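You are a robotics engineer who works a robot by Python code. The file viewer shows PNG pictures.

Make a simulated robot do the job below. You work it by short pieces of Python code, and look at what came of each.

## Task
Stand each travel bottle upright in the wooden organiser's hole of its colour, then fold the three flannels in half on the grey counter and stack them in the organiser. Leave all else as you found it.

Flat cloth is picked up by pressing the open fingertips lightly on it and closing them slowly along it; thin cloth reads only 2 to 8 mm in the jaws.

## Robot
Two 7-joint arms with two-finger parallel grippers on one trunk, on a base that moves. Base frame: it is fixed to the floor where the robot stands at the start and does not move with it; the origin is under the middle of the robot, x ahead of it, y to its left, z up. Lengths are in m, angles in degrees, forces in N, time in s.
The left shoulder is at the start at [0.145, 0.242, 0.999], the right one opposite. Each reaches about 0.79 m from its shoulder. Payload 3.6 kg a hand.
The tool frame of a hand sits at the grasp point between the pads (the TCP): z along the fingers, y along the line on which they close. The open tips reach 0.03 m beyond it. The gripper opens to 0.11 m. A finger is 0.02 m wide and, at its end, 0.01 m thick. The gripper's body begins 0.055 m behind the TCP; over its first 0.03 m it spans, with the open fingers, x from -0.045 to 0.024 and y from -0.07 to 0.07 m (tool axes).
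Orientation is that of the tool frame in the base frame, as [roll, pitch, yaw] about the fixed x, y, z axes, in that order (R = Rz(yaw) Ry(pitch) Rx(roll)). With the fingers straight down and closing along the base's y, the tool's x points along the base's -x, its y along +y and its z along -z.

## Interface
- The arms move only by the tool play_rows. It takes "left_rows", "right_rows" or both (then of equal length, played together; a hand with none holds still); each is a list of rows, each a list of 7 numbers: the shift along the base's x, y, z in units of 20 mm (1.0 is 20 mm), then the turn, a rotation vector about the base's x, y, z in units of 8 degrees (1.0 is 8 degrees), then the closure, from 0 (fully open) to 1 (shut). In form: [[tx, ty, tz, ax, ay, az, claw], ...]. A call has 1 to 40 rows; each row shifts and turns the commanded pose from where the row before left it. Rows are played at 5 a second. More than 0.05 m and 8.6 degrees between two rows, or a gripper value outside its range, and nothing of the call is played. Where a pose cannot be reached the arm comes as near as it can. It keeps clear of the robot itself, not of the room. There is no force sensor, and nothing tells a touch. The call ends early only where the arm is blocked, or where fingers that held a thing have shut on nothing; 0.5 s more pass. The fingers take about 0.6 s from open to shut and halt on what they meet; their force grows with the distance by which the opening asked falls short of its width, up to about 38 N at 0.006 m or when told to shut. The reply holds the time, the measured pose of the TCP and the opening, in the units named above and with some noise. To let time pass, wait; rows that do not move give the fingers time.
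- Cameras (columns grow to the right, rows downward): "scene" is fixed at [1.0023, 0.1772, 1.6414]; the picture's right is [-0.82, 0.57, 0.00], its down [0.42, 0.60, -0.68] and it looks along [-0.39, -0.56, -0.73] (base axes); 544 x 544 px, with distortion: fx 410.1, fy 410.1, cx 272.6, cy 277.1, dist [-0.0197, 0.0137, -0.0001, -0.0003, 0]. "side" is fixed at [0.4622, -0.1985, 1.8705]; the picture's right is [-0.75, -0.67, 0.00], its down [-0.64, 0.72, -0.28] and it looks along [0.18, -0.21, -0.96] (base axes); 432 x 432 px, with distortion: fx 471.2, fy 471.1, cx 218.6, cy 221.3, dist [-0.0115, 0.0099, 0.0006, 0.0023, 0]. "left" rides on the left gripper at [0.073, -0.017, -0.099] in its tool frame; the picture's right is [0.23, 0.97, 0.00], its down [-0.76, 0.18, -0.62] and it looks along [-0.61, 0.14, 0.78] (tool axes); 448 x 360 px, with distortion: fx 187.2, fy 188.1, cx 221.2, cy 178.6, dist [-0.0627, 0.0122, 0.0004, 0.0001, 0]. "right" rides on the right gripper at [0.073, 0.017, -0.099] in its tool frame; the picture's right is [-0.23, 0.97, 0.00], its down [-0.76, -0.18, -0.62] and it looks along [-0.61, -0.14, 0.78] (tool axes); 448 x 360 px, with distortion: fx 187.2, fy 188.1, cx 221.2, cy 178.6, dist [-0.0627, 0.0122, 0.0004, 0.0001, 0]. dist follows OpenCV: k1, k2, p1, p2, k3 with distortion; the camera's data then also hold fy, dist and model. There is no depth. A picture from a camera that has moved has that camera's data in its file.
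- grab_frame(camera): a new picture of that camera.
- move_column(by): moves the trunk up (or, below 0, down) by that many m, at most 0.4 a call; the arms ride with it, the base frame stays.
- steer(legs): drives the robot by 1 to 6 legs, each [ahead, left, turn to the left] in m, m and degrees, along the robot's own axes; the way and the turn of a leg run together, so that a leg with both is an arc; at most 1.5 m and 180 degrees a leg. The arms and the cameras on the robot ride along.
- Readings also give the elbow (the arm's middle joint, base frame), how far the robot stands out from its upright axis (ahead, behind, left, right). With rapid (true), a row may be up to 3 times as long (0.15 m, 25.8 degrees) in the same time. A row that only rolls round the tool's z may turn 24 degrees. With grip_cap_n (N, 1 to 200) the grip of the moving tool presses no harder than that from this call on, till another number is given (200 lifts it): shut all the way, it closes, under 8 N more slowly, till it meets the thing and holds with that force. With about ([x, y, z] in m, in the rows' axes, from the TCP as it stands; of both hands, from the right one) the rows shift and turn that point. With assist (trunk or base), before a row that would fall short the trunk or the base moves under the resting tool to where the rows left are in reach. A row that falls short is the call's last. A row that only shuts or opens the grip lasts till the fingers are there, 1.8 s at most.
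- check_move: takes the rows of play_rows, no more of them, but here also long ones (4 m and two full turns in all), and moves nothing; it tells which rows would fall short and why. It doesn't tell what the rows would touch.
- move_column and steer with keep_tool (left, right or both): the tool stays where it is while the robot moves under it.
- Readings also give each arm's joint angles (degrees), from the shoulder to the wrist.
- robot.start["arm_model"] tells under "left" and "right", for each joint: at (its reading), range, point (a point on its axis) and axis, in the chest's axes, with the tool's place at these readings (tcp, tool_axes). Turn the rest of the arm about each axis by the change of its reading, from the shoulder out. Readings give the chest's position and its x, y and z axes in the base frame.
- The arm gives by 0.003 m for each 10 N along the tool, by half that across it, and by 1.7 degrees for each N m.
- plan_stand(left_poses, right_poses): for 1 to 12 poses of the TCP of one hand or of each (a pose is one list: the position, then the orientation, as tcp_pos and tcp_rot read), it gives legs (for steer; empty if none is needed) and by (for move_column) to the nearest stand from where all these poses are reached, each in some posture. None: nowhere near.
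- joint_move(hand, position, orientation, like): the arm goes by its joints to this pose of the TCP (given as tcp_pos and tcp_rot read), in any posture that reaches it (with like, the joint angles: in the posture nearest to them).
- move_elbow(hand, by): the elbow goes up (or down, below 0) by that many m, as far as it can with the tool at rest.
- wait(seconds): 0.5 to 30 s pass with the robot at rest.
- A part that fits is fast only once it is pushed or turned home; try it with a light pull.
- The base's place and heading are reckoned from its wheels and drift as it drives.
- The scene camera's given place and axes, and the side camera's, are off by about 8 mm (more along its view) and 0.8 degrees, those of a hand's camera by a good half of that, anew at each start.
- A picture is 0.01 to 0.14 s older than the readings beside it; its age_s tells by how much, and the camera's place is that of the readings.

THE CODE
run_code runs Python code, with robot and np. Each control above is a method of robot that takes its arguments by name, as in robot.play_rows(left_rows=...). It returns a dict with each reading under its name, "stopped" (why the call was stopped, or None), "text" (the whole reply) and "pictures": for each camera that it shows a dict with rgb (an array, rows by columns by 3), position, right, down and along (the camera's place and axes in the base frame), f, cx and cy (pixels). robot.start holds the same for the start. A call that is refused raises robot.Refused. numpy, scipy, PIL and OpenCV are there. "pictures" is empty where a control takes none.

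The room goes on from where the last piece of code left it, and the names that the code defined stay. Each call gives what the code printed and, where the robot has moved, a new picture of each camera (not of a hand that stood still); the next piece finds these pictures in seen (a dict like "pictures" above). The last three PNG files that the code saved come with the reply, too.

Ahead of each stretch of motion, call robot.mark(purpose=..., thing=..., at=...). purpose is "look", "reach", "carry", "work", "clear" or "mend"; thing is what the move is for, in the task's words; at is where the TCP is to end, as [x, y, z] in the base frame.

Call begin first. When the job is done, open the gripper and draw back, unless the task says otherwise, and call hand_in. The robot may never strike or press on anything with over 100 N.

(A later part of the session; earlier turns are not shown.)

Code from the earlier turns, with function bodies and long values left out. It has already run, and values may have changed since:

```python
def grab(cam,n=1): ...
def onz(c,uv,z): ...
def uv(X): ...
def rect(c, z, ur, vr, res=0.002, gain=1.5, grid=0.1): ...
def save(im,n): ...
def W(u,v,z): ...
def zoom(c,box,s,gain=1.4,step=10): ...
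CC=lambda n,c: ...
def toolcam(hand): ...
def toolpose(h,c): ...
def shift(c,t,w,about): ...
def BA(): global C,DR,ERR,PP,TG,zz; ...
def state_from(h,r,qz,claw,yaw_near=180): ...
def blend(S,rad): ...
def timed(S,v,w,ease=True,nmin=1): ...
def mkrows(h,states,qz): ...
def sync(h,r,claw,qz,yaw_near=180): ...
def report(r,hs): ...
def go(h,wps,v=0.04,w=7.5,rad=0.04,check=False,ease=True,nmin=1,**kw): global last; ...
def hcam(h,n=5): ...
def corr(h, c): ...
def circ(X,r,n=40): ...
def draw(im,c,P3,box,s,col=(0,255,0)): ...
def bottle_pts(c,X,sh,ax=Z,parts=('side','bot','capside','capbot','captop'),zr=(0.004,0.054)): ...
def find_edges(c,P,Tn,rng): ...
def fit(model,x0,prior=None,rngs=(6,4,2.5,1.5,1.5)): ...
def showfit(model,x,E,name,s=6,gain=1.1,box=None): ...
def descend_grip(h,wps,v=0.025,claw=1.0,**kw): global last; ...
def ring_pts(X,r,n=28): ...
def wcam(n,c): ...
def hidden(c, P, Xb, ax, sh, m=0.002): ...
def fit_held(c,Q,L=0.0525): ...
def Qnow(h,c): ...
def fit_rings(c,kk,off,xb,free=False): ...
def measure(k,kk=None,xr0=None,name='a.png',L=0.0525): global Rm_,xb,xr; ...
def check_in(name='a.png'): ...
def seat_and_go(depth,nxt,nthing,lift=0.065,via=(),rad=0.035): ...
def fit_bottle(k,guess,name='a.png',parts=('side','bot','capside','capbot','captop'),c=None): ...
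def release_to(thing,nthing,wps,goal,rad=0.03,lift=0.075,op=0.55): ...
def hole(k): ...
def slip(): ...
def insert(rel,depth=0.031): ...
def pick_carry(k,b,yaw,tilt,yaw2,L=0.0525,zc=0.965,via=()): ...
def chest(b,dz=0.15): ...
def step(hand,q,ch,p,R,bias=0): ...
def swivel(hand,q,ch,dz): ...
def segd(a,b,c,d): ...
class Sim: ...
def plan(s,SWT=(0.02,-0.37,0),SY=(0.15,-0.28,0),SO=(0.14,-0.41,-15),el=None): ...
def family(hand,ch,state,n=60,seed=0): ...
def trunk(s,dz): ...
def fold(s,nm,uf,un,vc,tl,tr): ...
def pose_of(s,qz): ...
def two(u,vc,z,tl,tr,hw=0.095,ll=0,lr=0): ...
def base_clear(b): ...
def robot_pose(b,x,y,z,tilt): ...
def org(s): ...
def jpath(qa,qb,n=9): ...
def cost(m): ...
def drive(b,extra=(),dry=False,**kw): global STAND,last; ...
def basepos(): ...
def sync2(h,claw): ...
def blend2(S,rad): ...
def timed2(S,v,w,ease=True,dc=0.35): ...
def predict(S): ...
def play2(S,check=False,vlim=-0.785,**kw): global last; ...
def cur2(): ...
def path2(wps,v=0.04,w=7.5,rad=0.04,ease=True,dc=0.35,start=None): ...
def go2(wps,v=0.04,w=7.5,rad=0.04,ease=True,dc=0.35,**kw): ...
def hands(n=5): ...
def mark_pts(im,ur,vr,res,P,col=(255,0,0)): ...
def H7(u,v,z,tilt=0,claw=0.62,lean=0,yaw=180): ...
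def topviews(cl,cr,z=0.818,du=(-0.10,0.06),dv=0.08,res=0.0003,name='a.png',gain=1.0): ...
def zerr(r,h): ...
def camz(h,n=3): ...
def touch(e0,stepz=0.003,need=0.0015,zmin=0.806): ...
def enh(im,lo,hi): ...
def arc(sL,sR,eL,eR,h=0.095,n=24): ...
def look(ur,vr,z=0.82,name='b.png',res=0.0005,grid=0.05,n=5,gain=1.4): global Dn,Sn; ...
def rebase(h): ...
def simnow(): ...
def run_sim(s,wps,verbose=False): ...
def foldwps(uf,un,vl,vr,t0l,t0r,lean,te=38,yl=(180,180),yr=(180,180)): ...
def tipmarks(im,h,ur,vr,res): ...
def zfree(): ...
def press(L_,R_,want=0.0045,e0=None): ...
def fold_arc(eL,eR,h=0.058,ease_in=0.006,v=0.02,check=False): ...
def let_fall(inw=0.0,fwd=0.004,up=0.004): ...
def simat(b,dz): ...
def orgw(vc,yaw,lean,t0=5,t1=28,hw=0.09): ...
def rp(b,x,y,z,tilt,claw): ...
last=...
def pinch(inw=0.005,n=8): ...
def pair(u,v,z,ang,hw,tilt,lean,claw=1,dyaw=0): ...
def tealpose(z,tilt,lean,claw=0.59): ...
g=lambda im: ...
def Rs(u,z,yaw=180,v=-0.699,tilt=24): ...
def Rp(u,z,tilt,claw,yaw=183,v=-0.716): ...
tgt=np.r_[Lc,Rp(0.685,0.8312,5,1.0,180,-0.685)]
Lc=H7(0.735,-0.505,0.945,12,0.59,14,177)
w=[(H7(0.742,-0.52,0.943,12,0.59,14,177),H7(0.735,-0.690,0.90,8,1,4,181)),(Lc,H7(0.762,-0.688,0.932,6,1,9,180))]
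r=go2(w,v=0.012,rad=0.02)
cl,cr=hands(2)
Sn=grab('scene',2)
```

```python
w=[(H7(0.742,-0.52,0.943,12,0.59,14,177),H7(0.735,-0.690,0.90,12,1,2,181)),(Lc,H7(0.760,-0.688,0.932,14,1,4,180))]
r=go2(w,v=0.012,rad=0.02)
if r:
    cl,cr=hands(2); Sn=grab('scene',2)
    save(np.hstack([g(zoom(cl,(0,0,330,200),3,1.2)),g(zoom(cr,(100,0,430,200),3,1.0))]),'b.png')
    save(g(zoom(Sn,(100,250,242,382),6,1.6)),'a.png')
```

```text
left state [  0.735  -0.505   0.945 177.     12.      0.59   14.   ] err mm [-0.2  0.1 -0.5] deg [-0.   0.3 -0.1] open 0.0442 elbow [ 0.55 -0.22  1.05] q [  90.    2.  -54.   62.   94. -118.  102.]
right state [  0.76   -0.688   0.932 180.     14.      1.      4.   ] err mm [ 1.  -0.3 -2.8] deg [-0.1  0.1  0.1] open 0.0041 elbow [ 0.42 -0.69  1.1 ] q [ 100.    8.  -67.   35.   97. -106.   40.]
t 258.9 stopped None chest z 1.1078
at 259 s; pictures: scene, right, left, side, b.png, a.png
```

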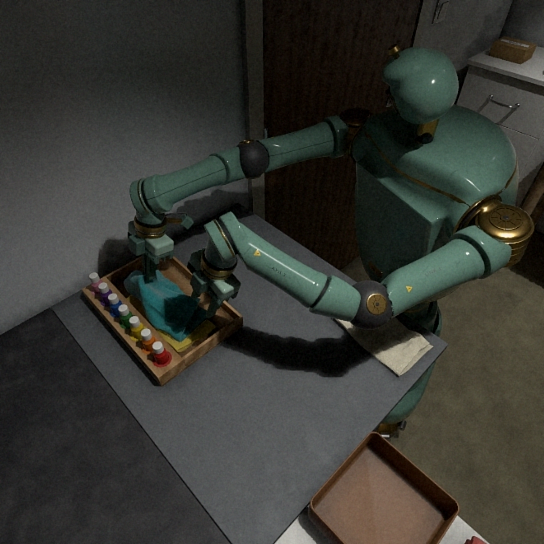

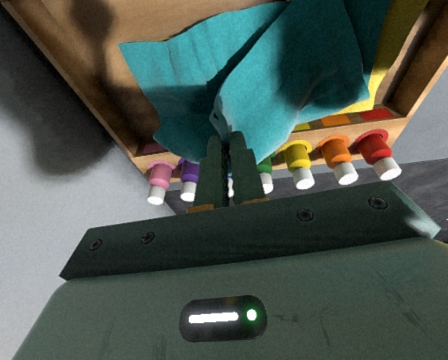

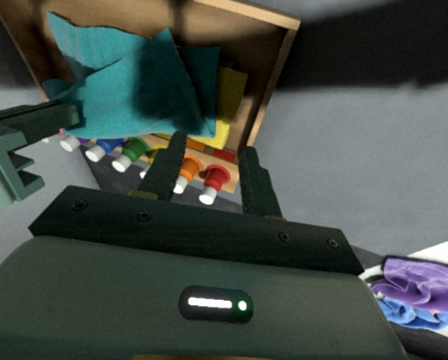

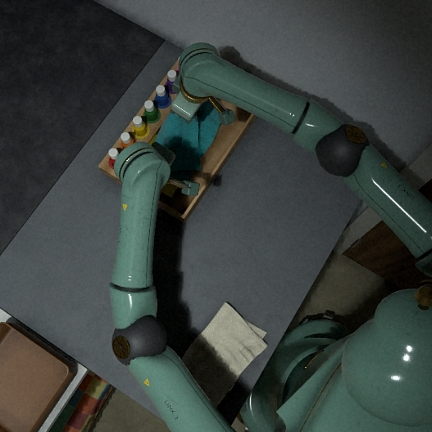

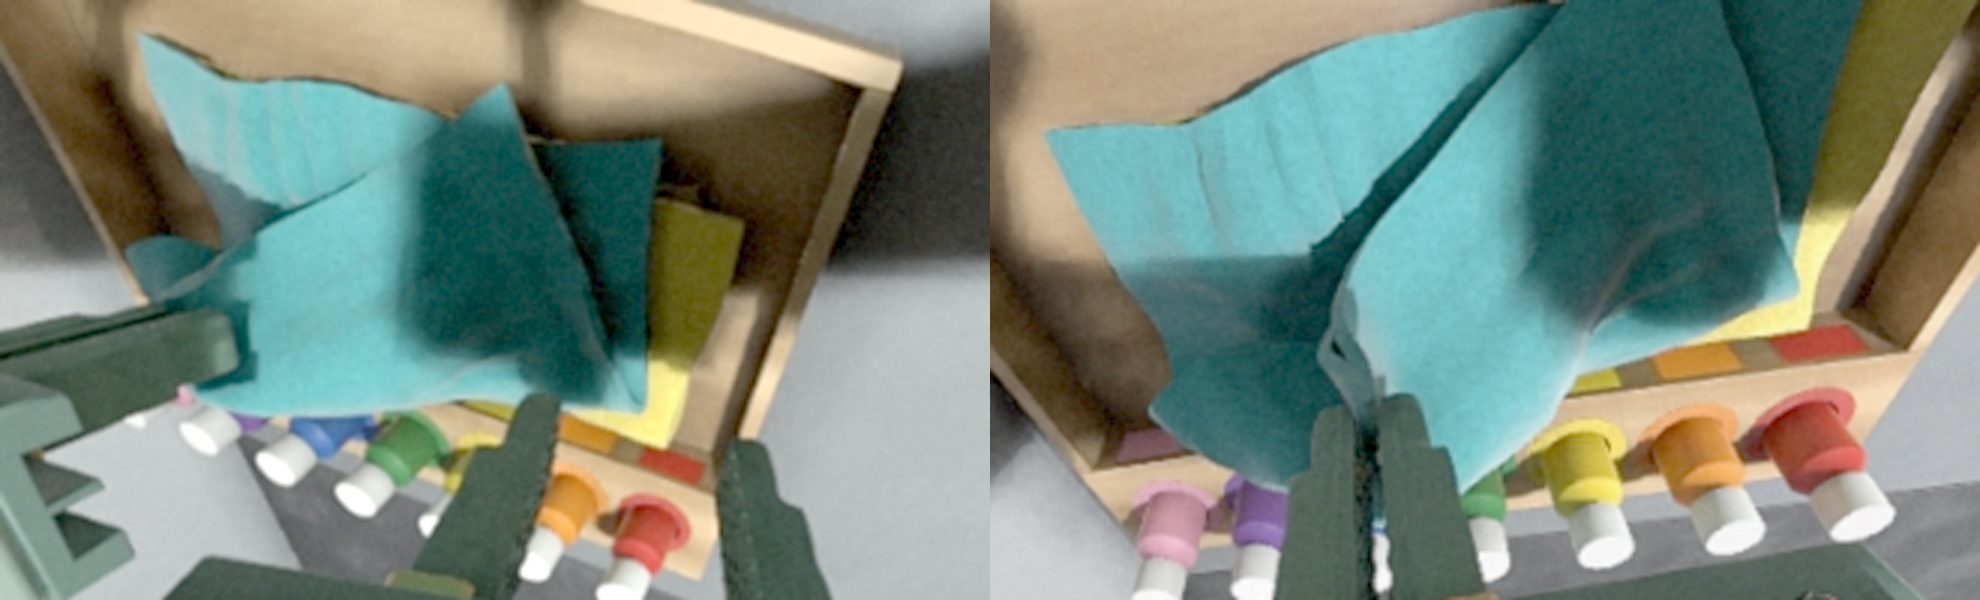

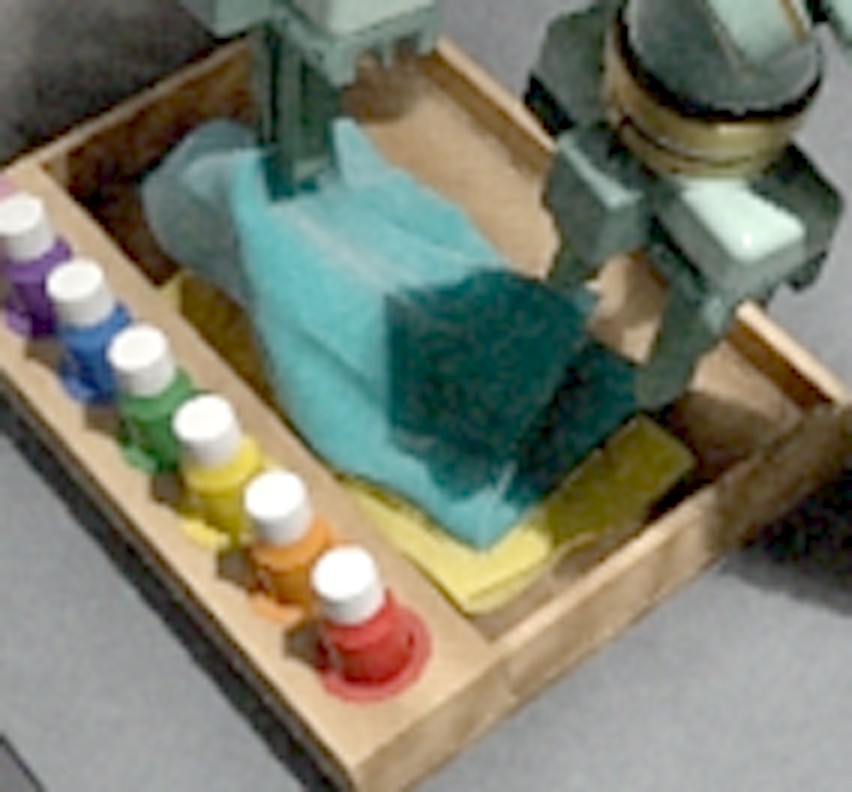

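```python
w=[(Lc,H7(0.738,-0.697,0.915,11,1,2,181)),(Lc,H7(0.722,-0.697,0.89,8,1,0,181)),(Lc,H7(0.716,-0.692,0.868,7,1,0,181))]
r=go2(w,v=0.010,rad=0.015)
if r:
    cl,cr=hands(2); Sn=grab('scene',2)
    save(np.hstack([g(zoom(cl,(0,0,330,200),3,1.2)),g(zoom(cr,(100,0,430,200),3,1.0))]),'b.png')
    save(g(zoom(Sn,(100,250,242,382),6,1.6)),'a.png')
```

```text
left state [  0.735  -0.505   0.945 177.     12.      0.59   14.   ] err mm [-0.2  0.4 -0.1] deg [-0.   0.2 -0.1] open 0.0442 elbow [ 0.55 -0.22  1.05] q [  90.    2.  -54.   62.   94. -118.  102.]
right state [  0.716  -0.692   0.868 181.      7.      1.      0.   ] err mm [ 0.6 -0.6 -2.7] deg [0.1 0.2 0. ] open 0.0041 elbow [ 0.4  -0.72  1.06] q [  93.   16.  -68.   46.  104. -109.   45.]
t 261.5 stopped None chest z 1.1079
at 261 s; pictures: scene, right, side, b.png, a.png
```

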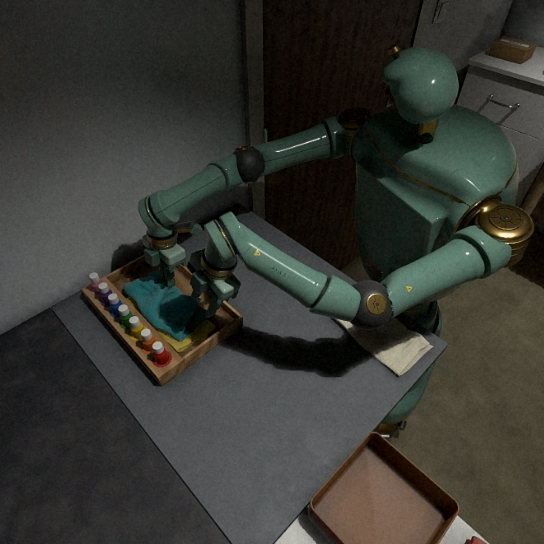

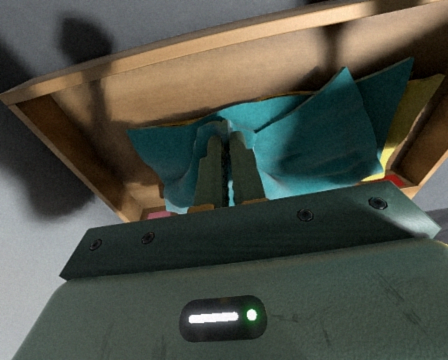

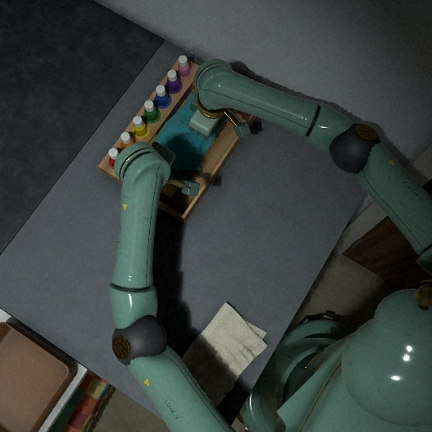

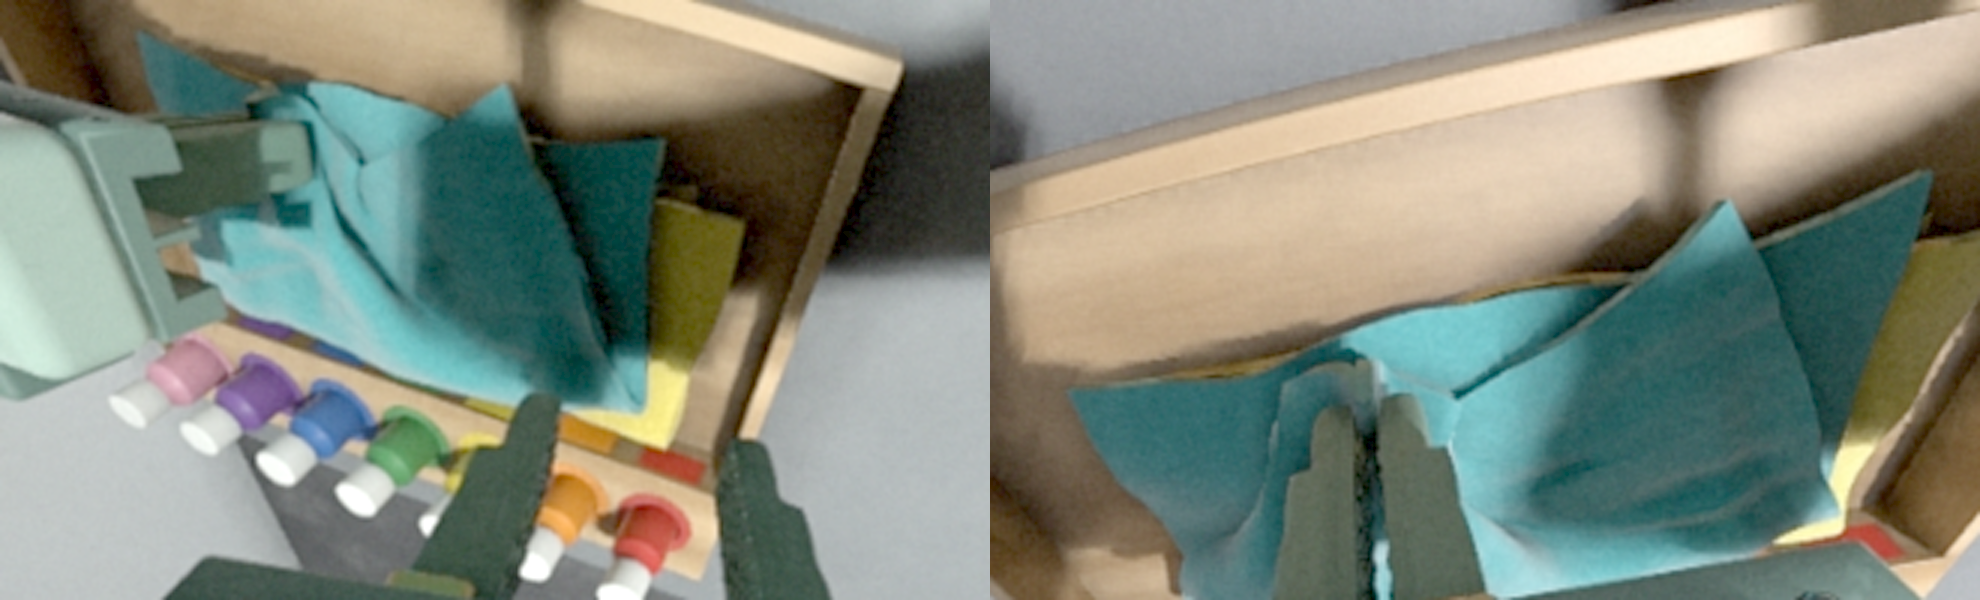

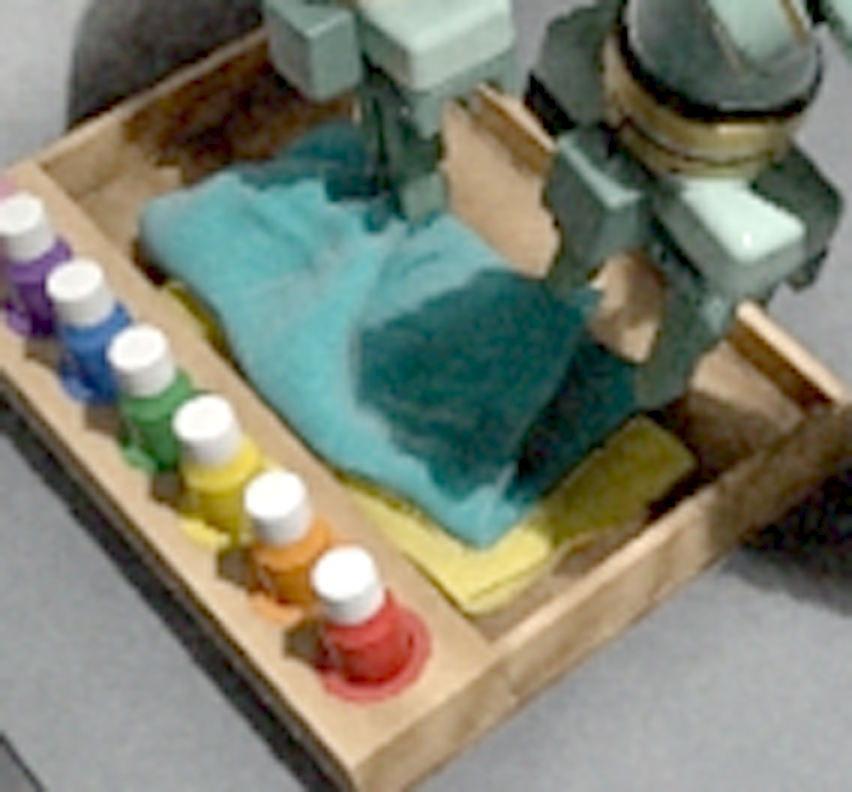

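```python
Lc=H7(0.715,-0.485,0.94,10,0.59,20,177)
w=[(H7(0.725,-0.495,0.943,11,0.59,17,177),H7(0.716,-0.705,0.892,7,1,16,181)),(Lc,H7(0.714,-0.728,0.903,7,1,36,181))]
r=go2(w,v=0.012,w=6,rad=0.01)
if r:
    cl,cr=hands(2); Sn=grab('scene',2)
    save(np.hstack([g(zoom(cl,(0,0,330,200),3,1.2)),g(zoom(cr,(100,0,430,200),3,1.0))]),'b.png')
    save(g(zoom(Sn,(100,250,242,382),6,1.6)),'a.png')
```

```text
left state [  0.715  -0.485   0.94  177.     10.      0.59   20.   ] err mm [-0.5  0.3 -0.9] deg [0.2 0.1 0.1] open 0.0442 elbow [ 0.56 -0.17  1.02] q [  85.   10.  -52.   76.   98. -117.  106.]
right state [  0.714  -0.728   0.903 181.      7.      1.     36.   ] err mm [ 0.9 -0.  -2.9] deg [-0.2  0.  -0.2] open 0.004 elbow [ 0.42 -0.7   1.08] q [  98.   11.  -84.   53.   89. -123.   62.]
t 263.4 stopped None chest z 1.1079
at 264 s; pictures: scene, right, left, side, b.png, a.png
```

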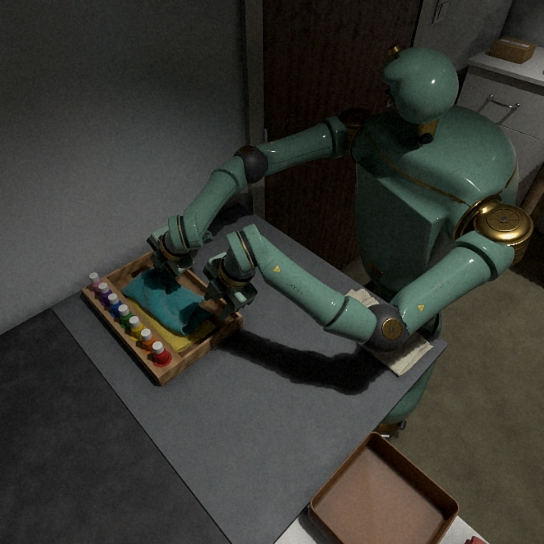

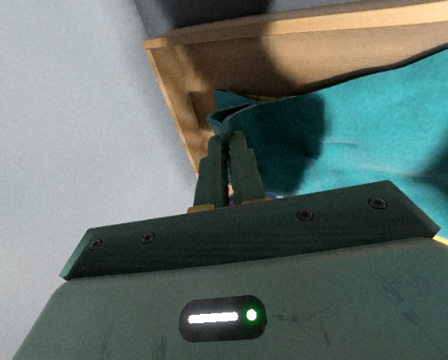

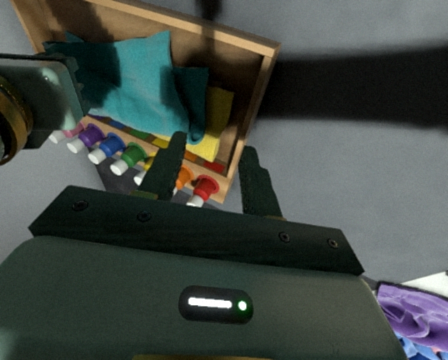

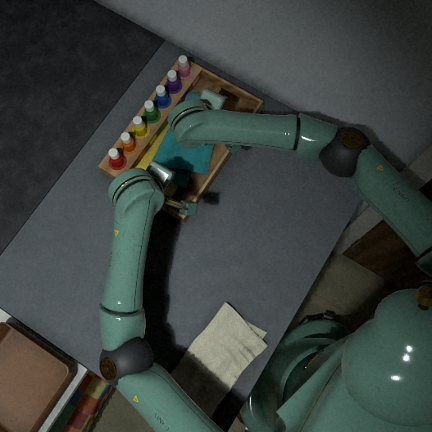

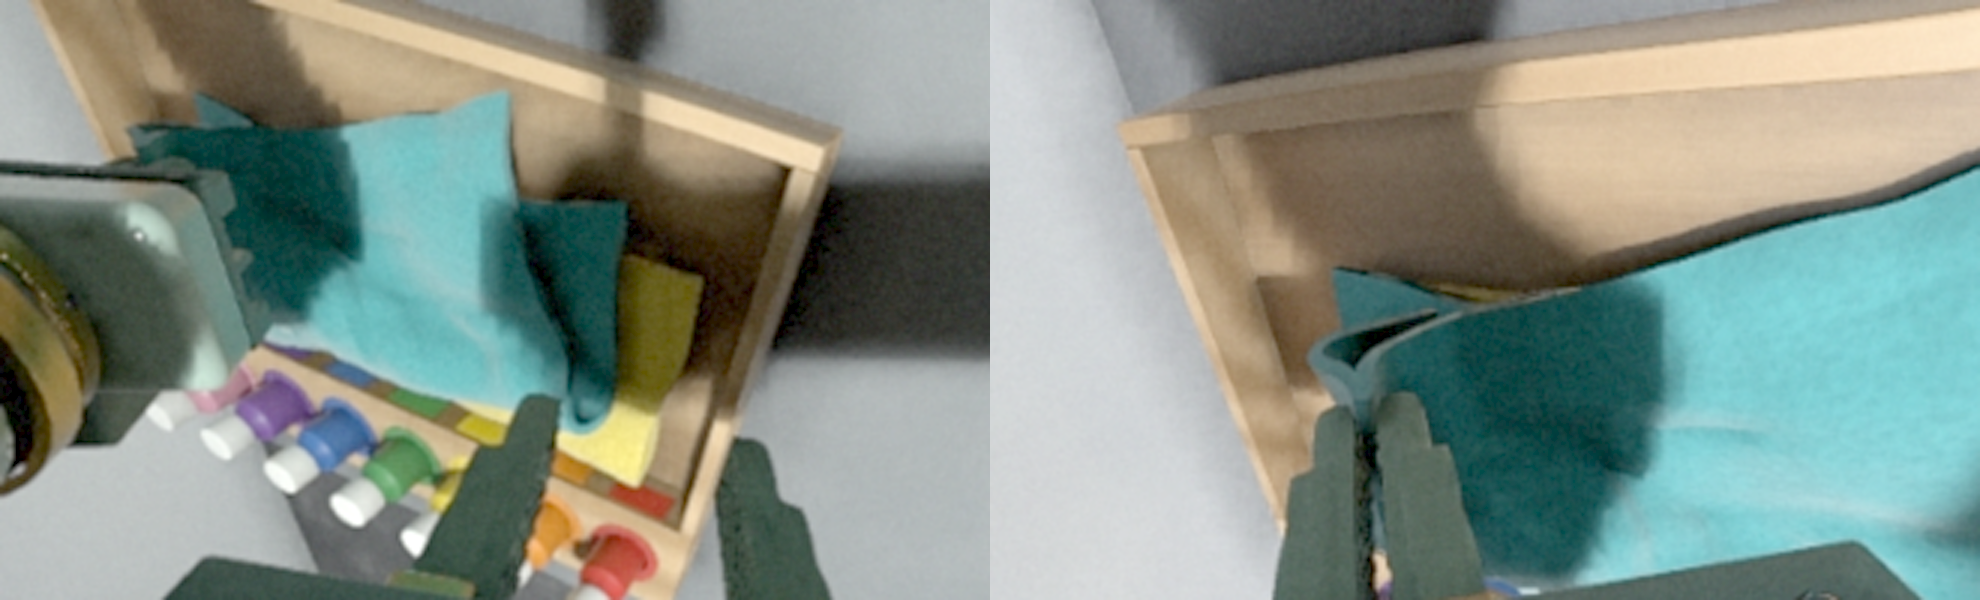

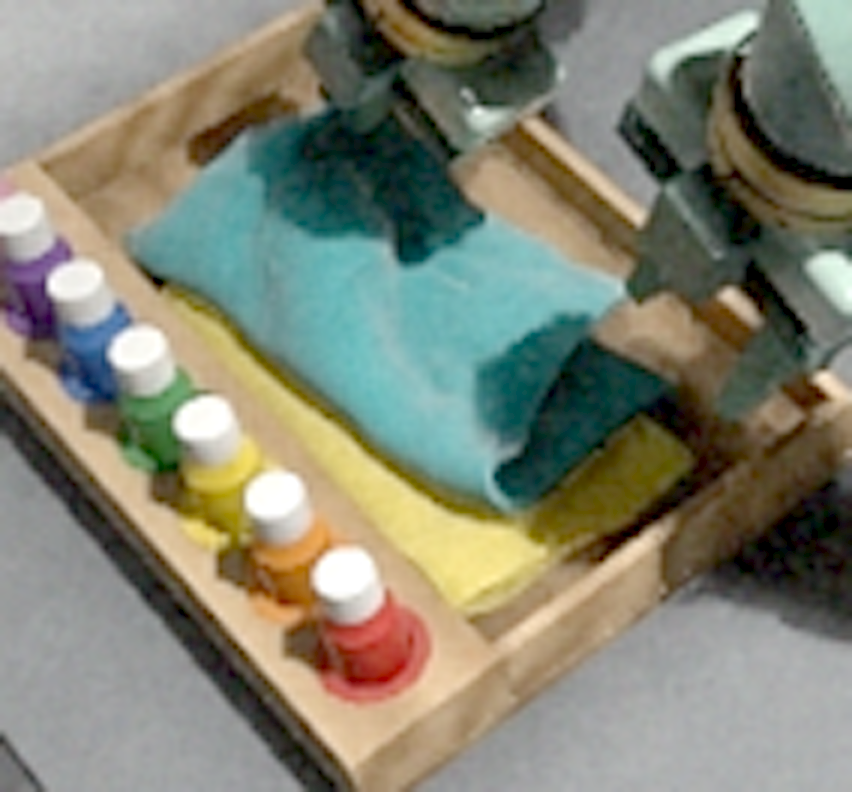

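```python
def px_r(x,y): return ((x-990)/3+100,y/3)
def px_l(x,y): return (x/3,y/3)
for nm,p in(('flap corner',px_r(1440,311)),('flap edge mid',px_r(1360,327)),('flap bend',px_r(1312,355)),('lower R corner',px_r(1335,268))):
    print(nm,[uv(onz(cr,p,z)).round(3) for z in (0.83,0.85,0.87,0.89)])
for nm,p in(('top L corner',px_l(508,91)),('lower L corner',px_l(627,203)),('lower R',px_l(198,94)),('crease L',px_l(585,432))):
    print(nm,[uv(onz(cl,p,z)).round(3) for z in (0.825,0.835,0.85)])
cl,cr=hands(6)
save(g(zoom(cr,(180,70,320,160),10,1.5)),'a.png')
save(rect(cl,0.826,(0.64,0.87),(-0.82,-0.46),0.0003,2.0,0.02),'b.png')
```

```text
flap corner [array([ 0.716, -0.746,  0.83 ]), array([ 0.706, -0.734,  0.85 ]), array([ 0.695, -0.722,  0.87 ]), array([ 0.684, -0.71 ,  0.89 ])]
flap edge mid [array([ 0.726, -0.781,  0.83 ]), array([ 0.714, -0.765,  0.85 ]), array([ 0.702, -0.748,  0.87 ]), array([ 0.69 , -0.732,  0.89 ])]
flap bend [array([ 0.742, -0.811,  0.83 ]), array([ 0.728, -0.79 ,  0.85 ]), array([ 0.714, -0.77 ,  0.87 ]), array([ 0.7 , -0.75,  0.89])]
lower R corner [array([ 0.704, -0.787,  0.83 ]), array([ 0.694, -0.77 ,  0.85 ]), array([ 0.685, -0.753,  0.87 ]), array([ 0.676, -0.735,  0.89 ])]
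top L corner [array([ 0.67 , -0.598,  0.825]), array([ 0.668, -0.592,  0.835]), array([ 0.664, -0.582,  0.85 ])]
lower L corner [array([ 0.696, -0.544,  0.825]), array([ 0.693, -0.54 ,  0.835]), array([ 0.688, -0.533,  0.85 ])]
lower R [array([ 0.706, -0.776,  0.825]), array([ 0.702, -0.762,  0.835]), array([ 0.696, -0.74 ,  0.85 ])]
crease L [array([ 0.816, -0.553,  0.825]), array([ 0.808, -0.548,  0.835]), array([ 0.795, -0.541,  0.85 ])]
at 264 s; pictures: a.png, b.png
```

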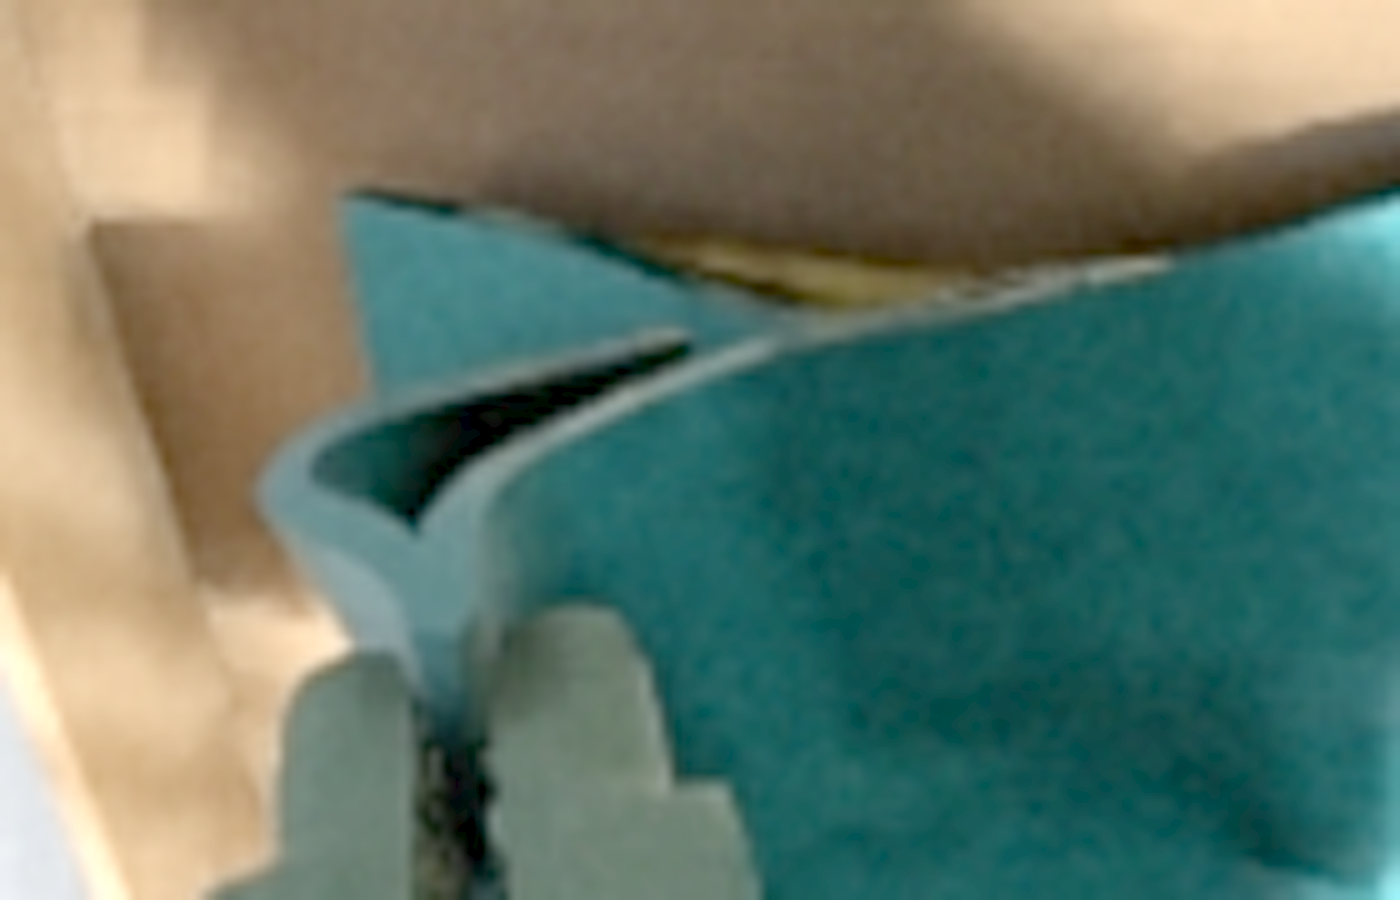

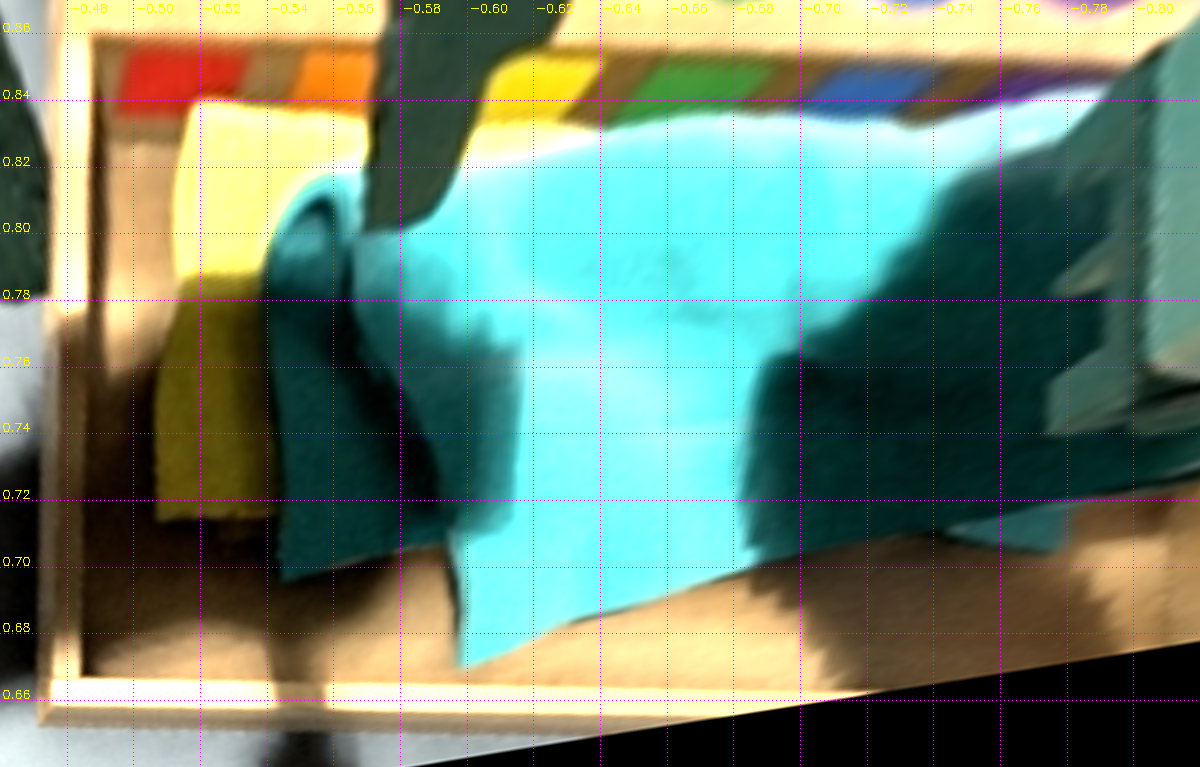

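```python
w=[(Lc,H7(0.714,-0.731,0.886,7,1,36,181)),(Lc,H7(0.715,-0.705,0.881,7,1,34,181)),(Lc,H7(0.716,-0.684,0.868,7,1,24,181)),(Lc,H7(0.716,-0.677,0.856,7,1,8,180))]
r=go2(w,v=0.008,w=5,rad=0.006)
if r:
    cl,cr=hands(2); Sn=grab('scene',2)
    save(np.hstack([g(zoom(cl,(0,0,330,200),3,1.2)),g(zoom(cr,(100,0,430,200),3,1.0))]),'b.png')
    save(g(zoom(Sn,(100,250,242,382),6,1.6)),'a.png')
```

```text
left state [  0.715  -0.485   0.94  177.     10.      0.59   20.   ] err mm [-0.8  0.2 -0.6] deg [0.2 0.1 0.1] open 0.0442 elbow [ 0.56 -0.17  1.02] q [  85.   10.  -52.   76.   98. -117.  106.]
right state [  0.716  -0.677   0.856 180.      7.      1.      8.   ] err mm [ 0.9 -0.7 -1.7] deg [-0.1 -0.1  0.1] open 0.0041 elbow [ 0.41 -0.71  1.05] q [  92.   13.  -71.   50.   98. -111.   53.]
t 266.7 stopped None chest z 1.108
at 267 s; pictures: scene, right, side, b.png, a.png
```

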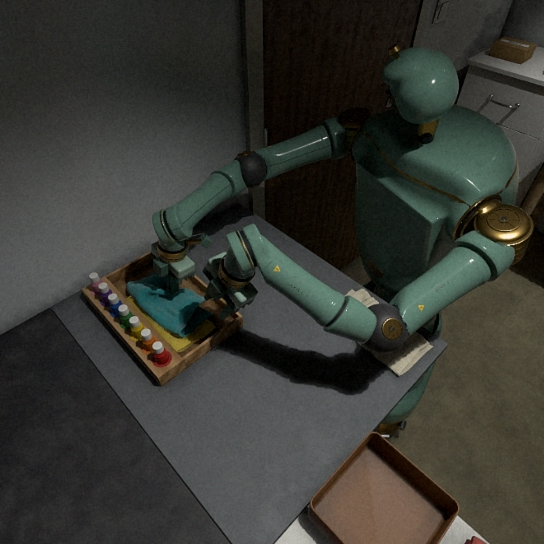

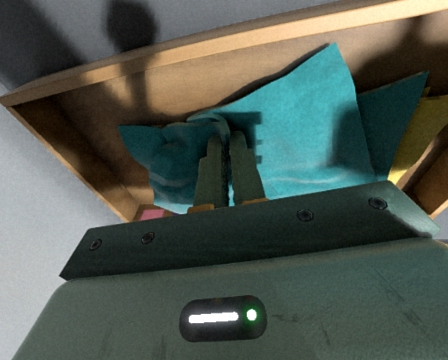

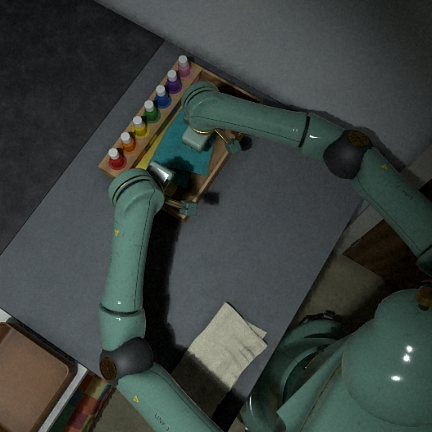

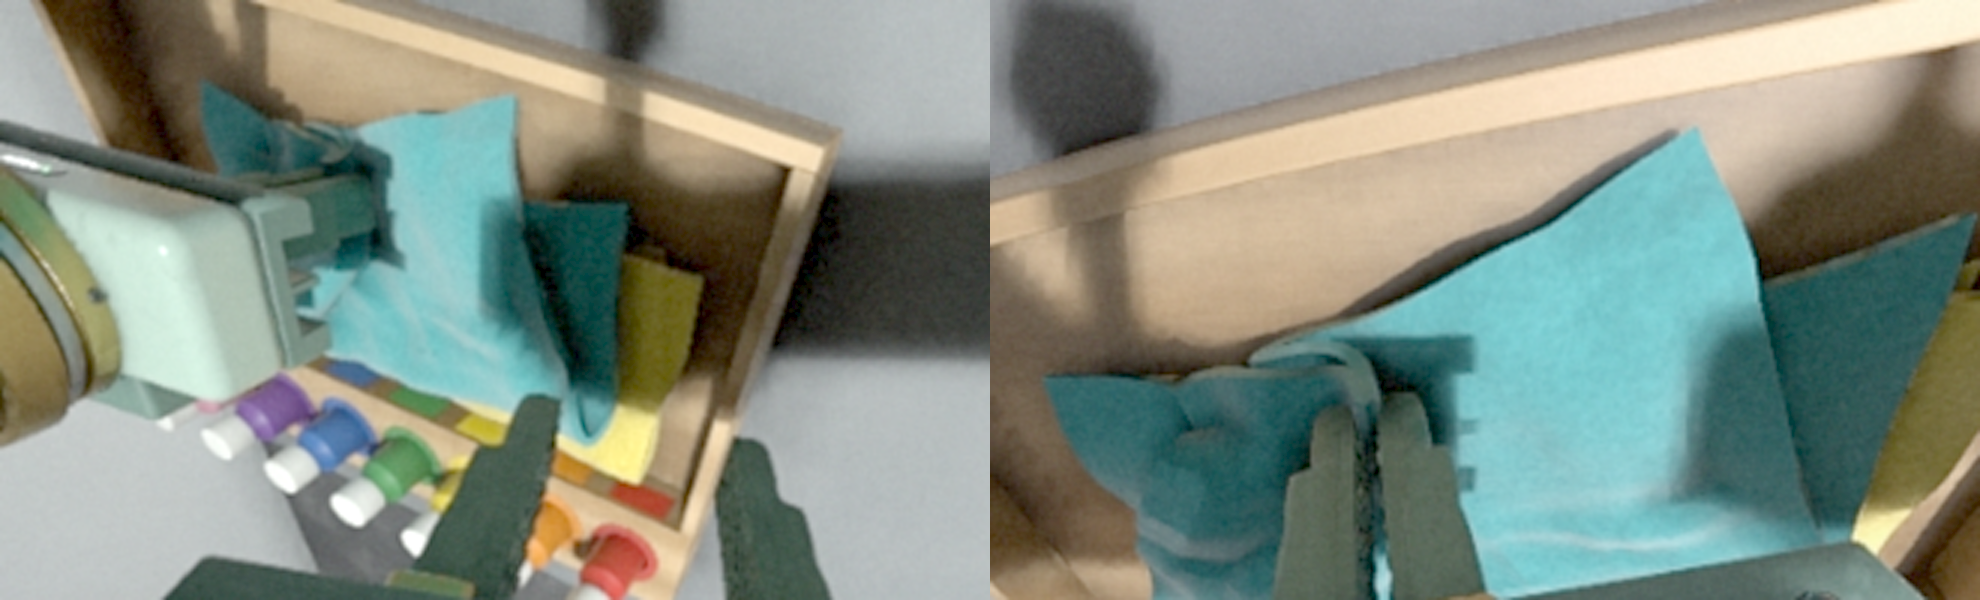

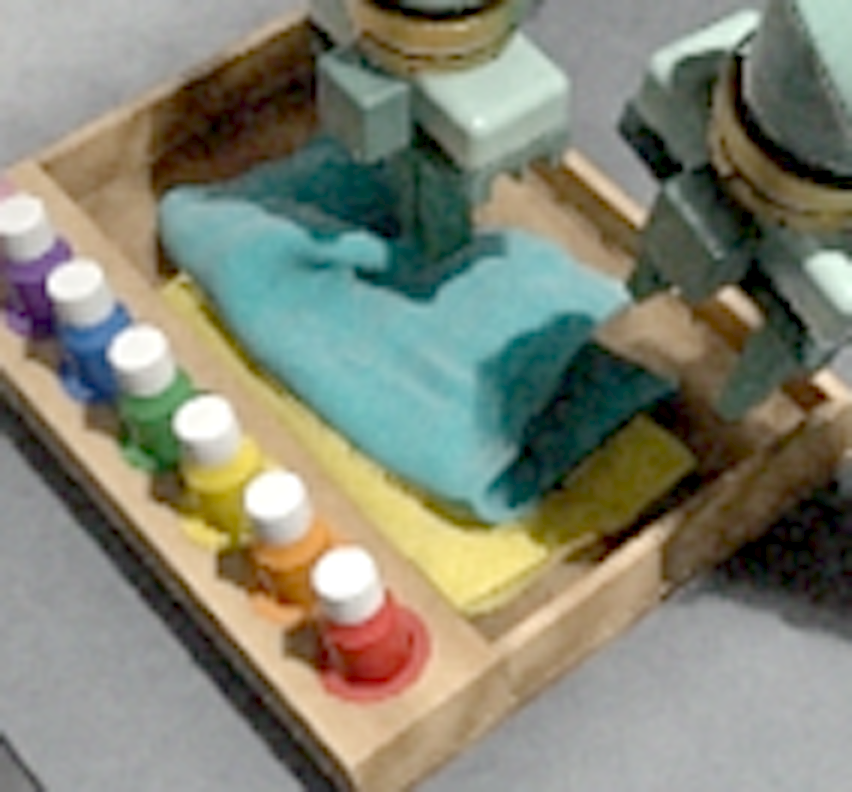

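```python
cl,cr=hands(6)
save(g(zoom(cr,(110,90,270,210),9,1.8)),'a.png')
U4=(0.64,0.87);V4=(-0.82,-0.50)
save(np.hstack([rect(cl,0.835,U4,V4,0.00035,2.0,0.02),tipmarks(rect(cr,0.835,U4,V4,0.00035,2.0,0.02),'right',U4,V4,0.00035)]),'b.png')
```

```text
at 267 s; pictures: a.png, b.png
```

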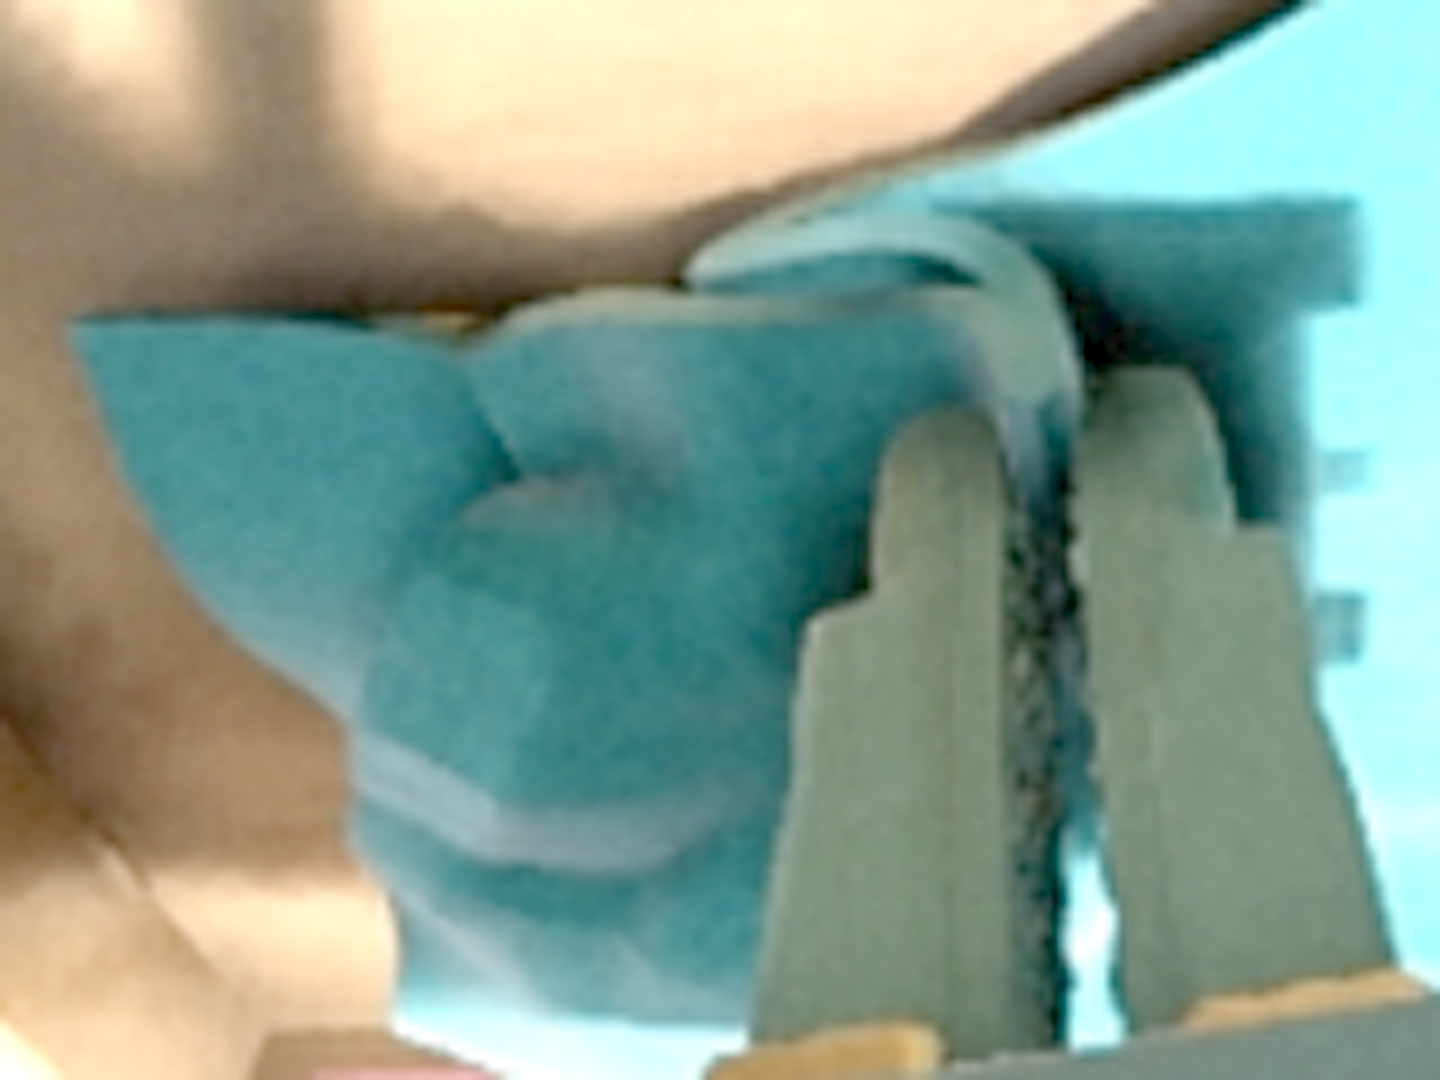

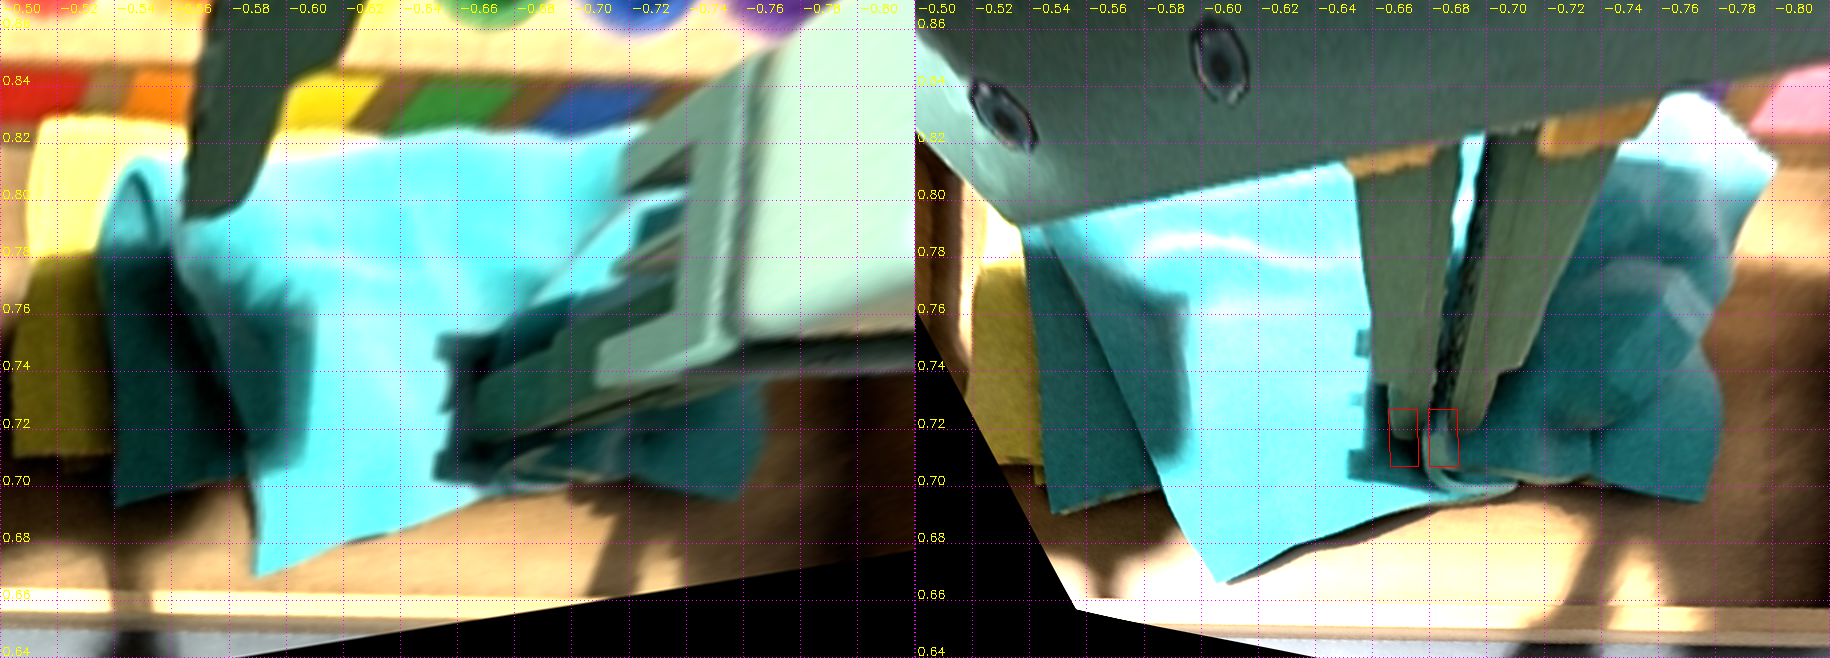

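```python
w=[(Lc,H7(0.715,-0.685,0.853,7,1,16,180)),(Lc,H7(0.714,-0.703,0.851,7,1,20,180))]
r=go2(w,v=0.006,w=4,rad=0.004,ease=False)
if r:
    cl,cr=hands(3); Sn=grab('scene',2)
    save(np.hstack([g(zoom(cr,(110,70,270,210),6,1.8)),g(zoom(Sn,(100,250,240,390),6,1.6))]),'a.png')
    save(np.hstack([rect(cl,0.835,U4,V4,0.00035,2.0,0.02),tipmarks(rect(cr,0.835,U4,V4,0.00035,2.0,0.02),'right',U4,V4,0.00035)]),'b.png')
```

```text
left state [  0.715  -0.485   0.94  177.     10.      0.59   20.   ] err mm [-0.9  0.3 -0.4] deg [0.2 0.1 0.1] open 0.0442 elbow [ 0.56 -0.17  1.02] q [  85.   10.  -52.   76.   98. -117.  106.]
right state [  0.714  -0.703   0.851 180.      7.      1.     20.   ] err mm [ 0.5  0.6 -0.9] deg [0.3 0.1 0.1] open 0.004 elbow [ 0.41 -0.71  1.06] q [  93.   13.  -78.   52.   92. -112.   56.]
t 268.2 stopped None chest z 1.108
at 268 s; pictures: scene, right, side, a.png, b.png
```

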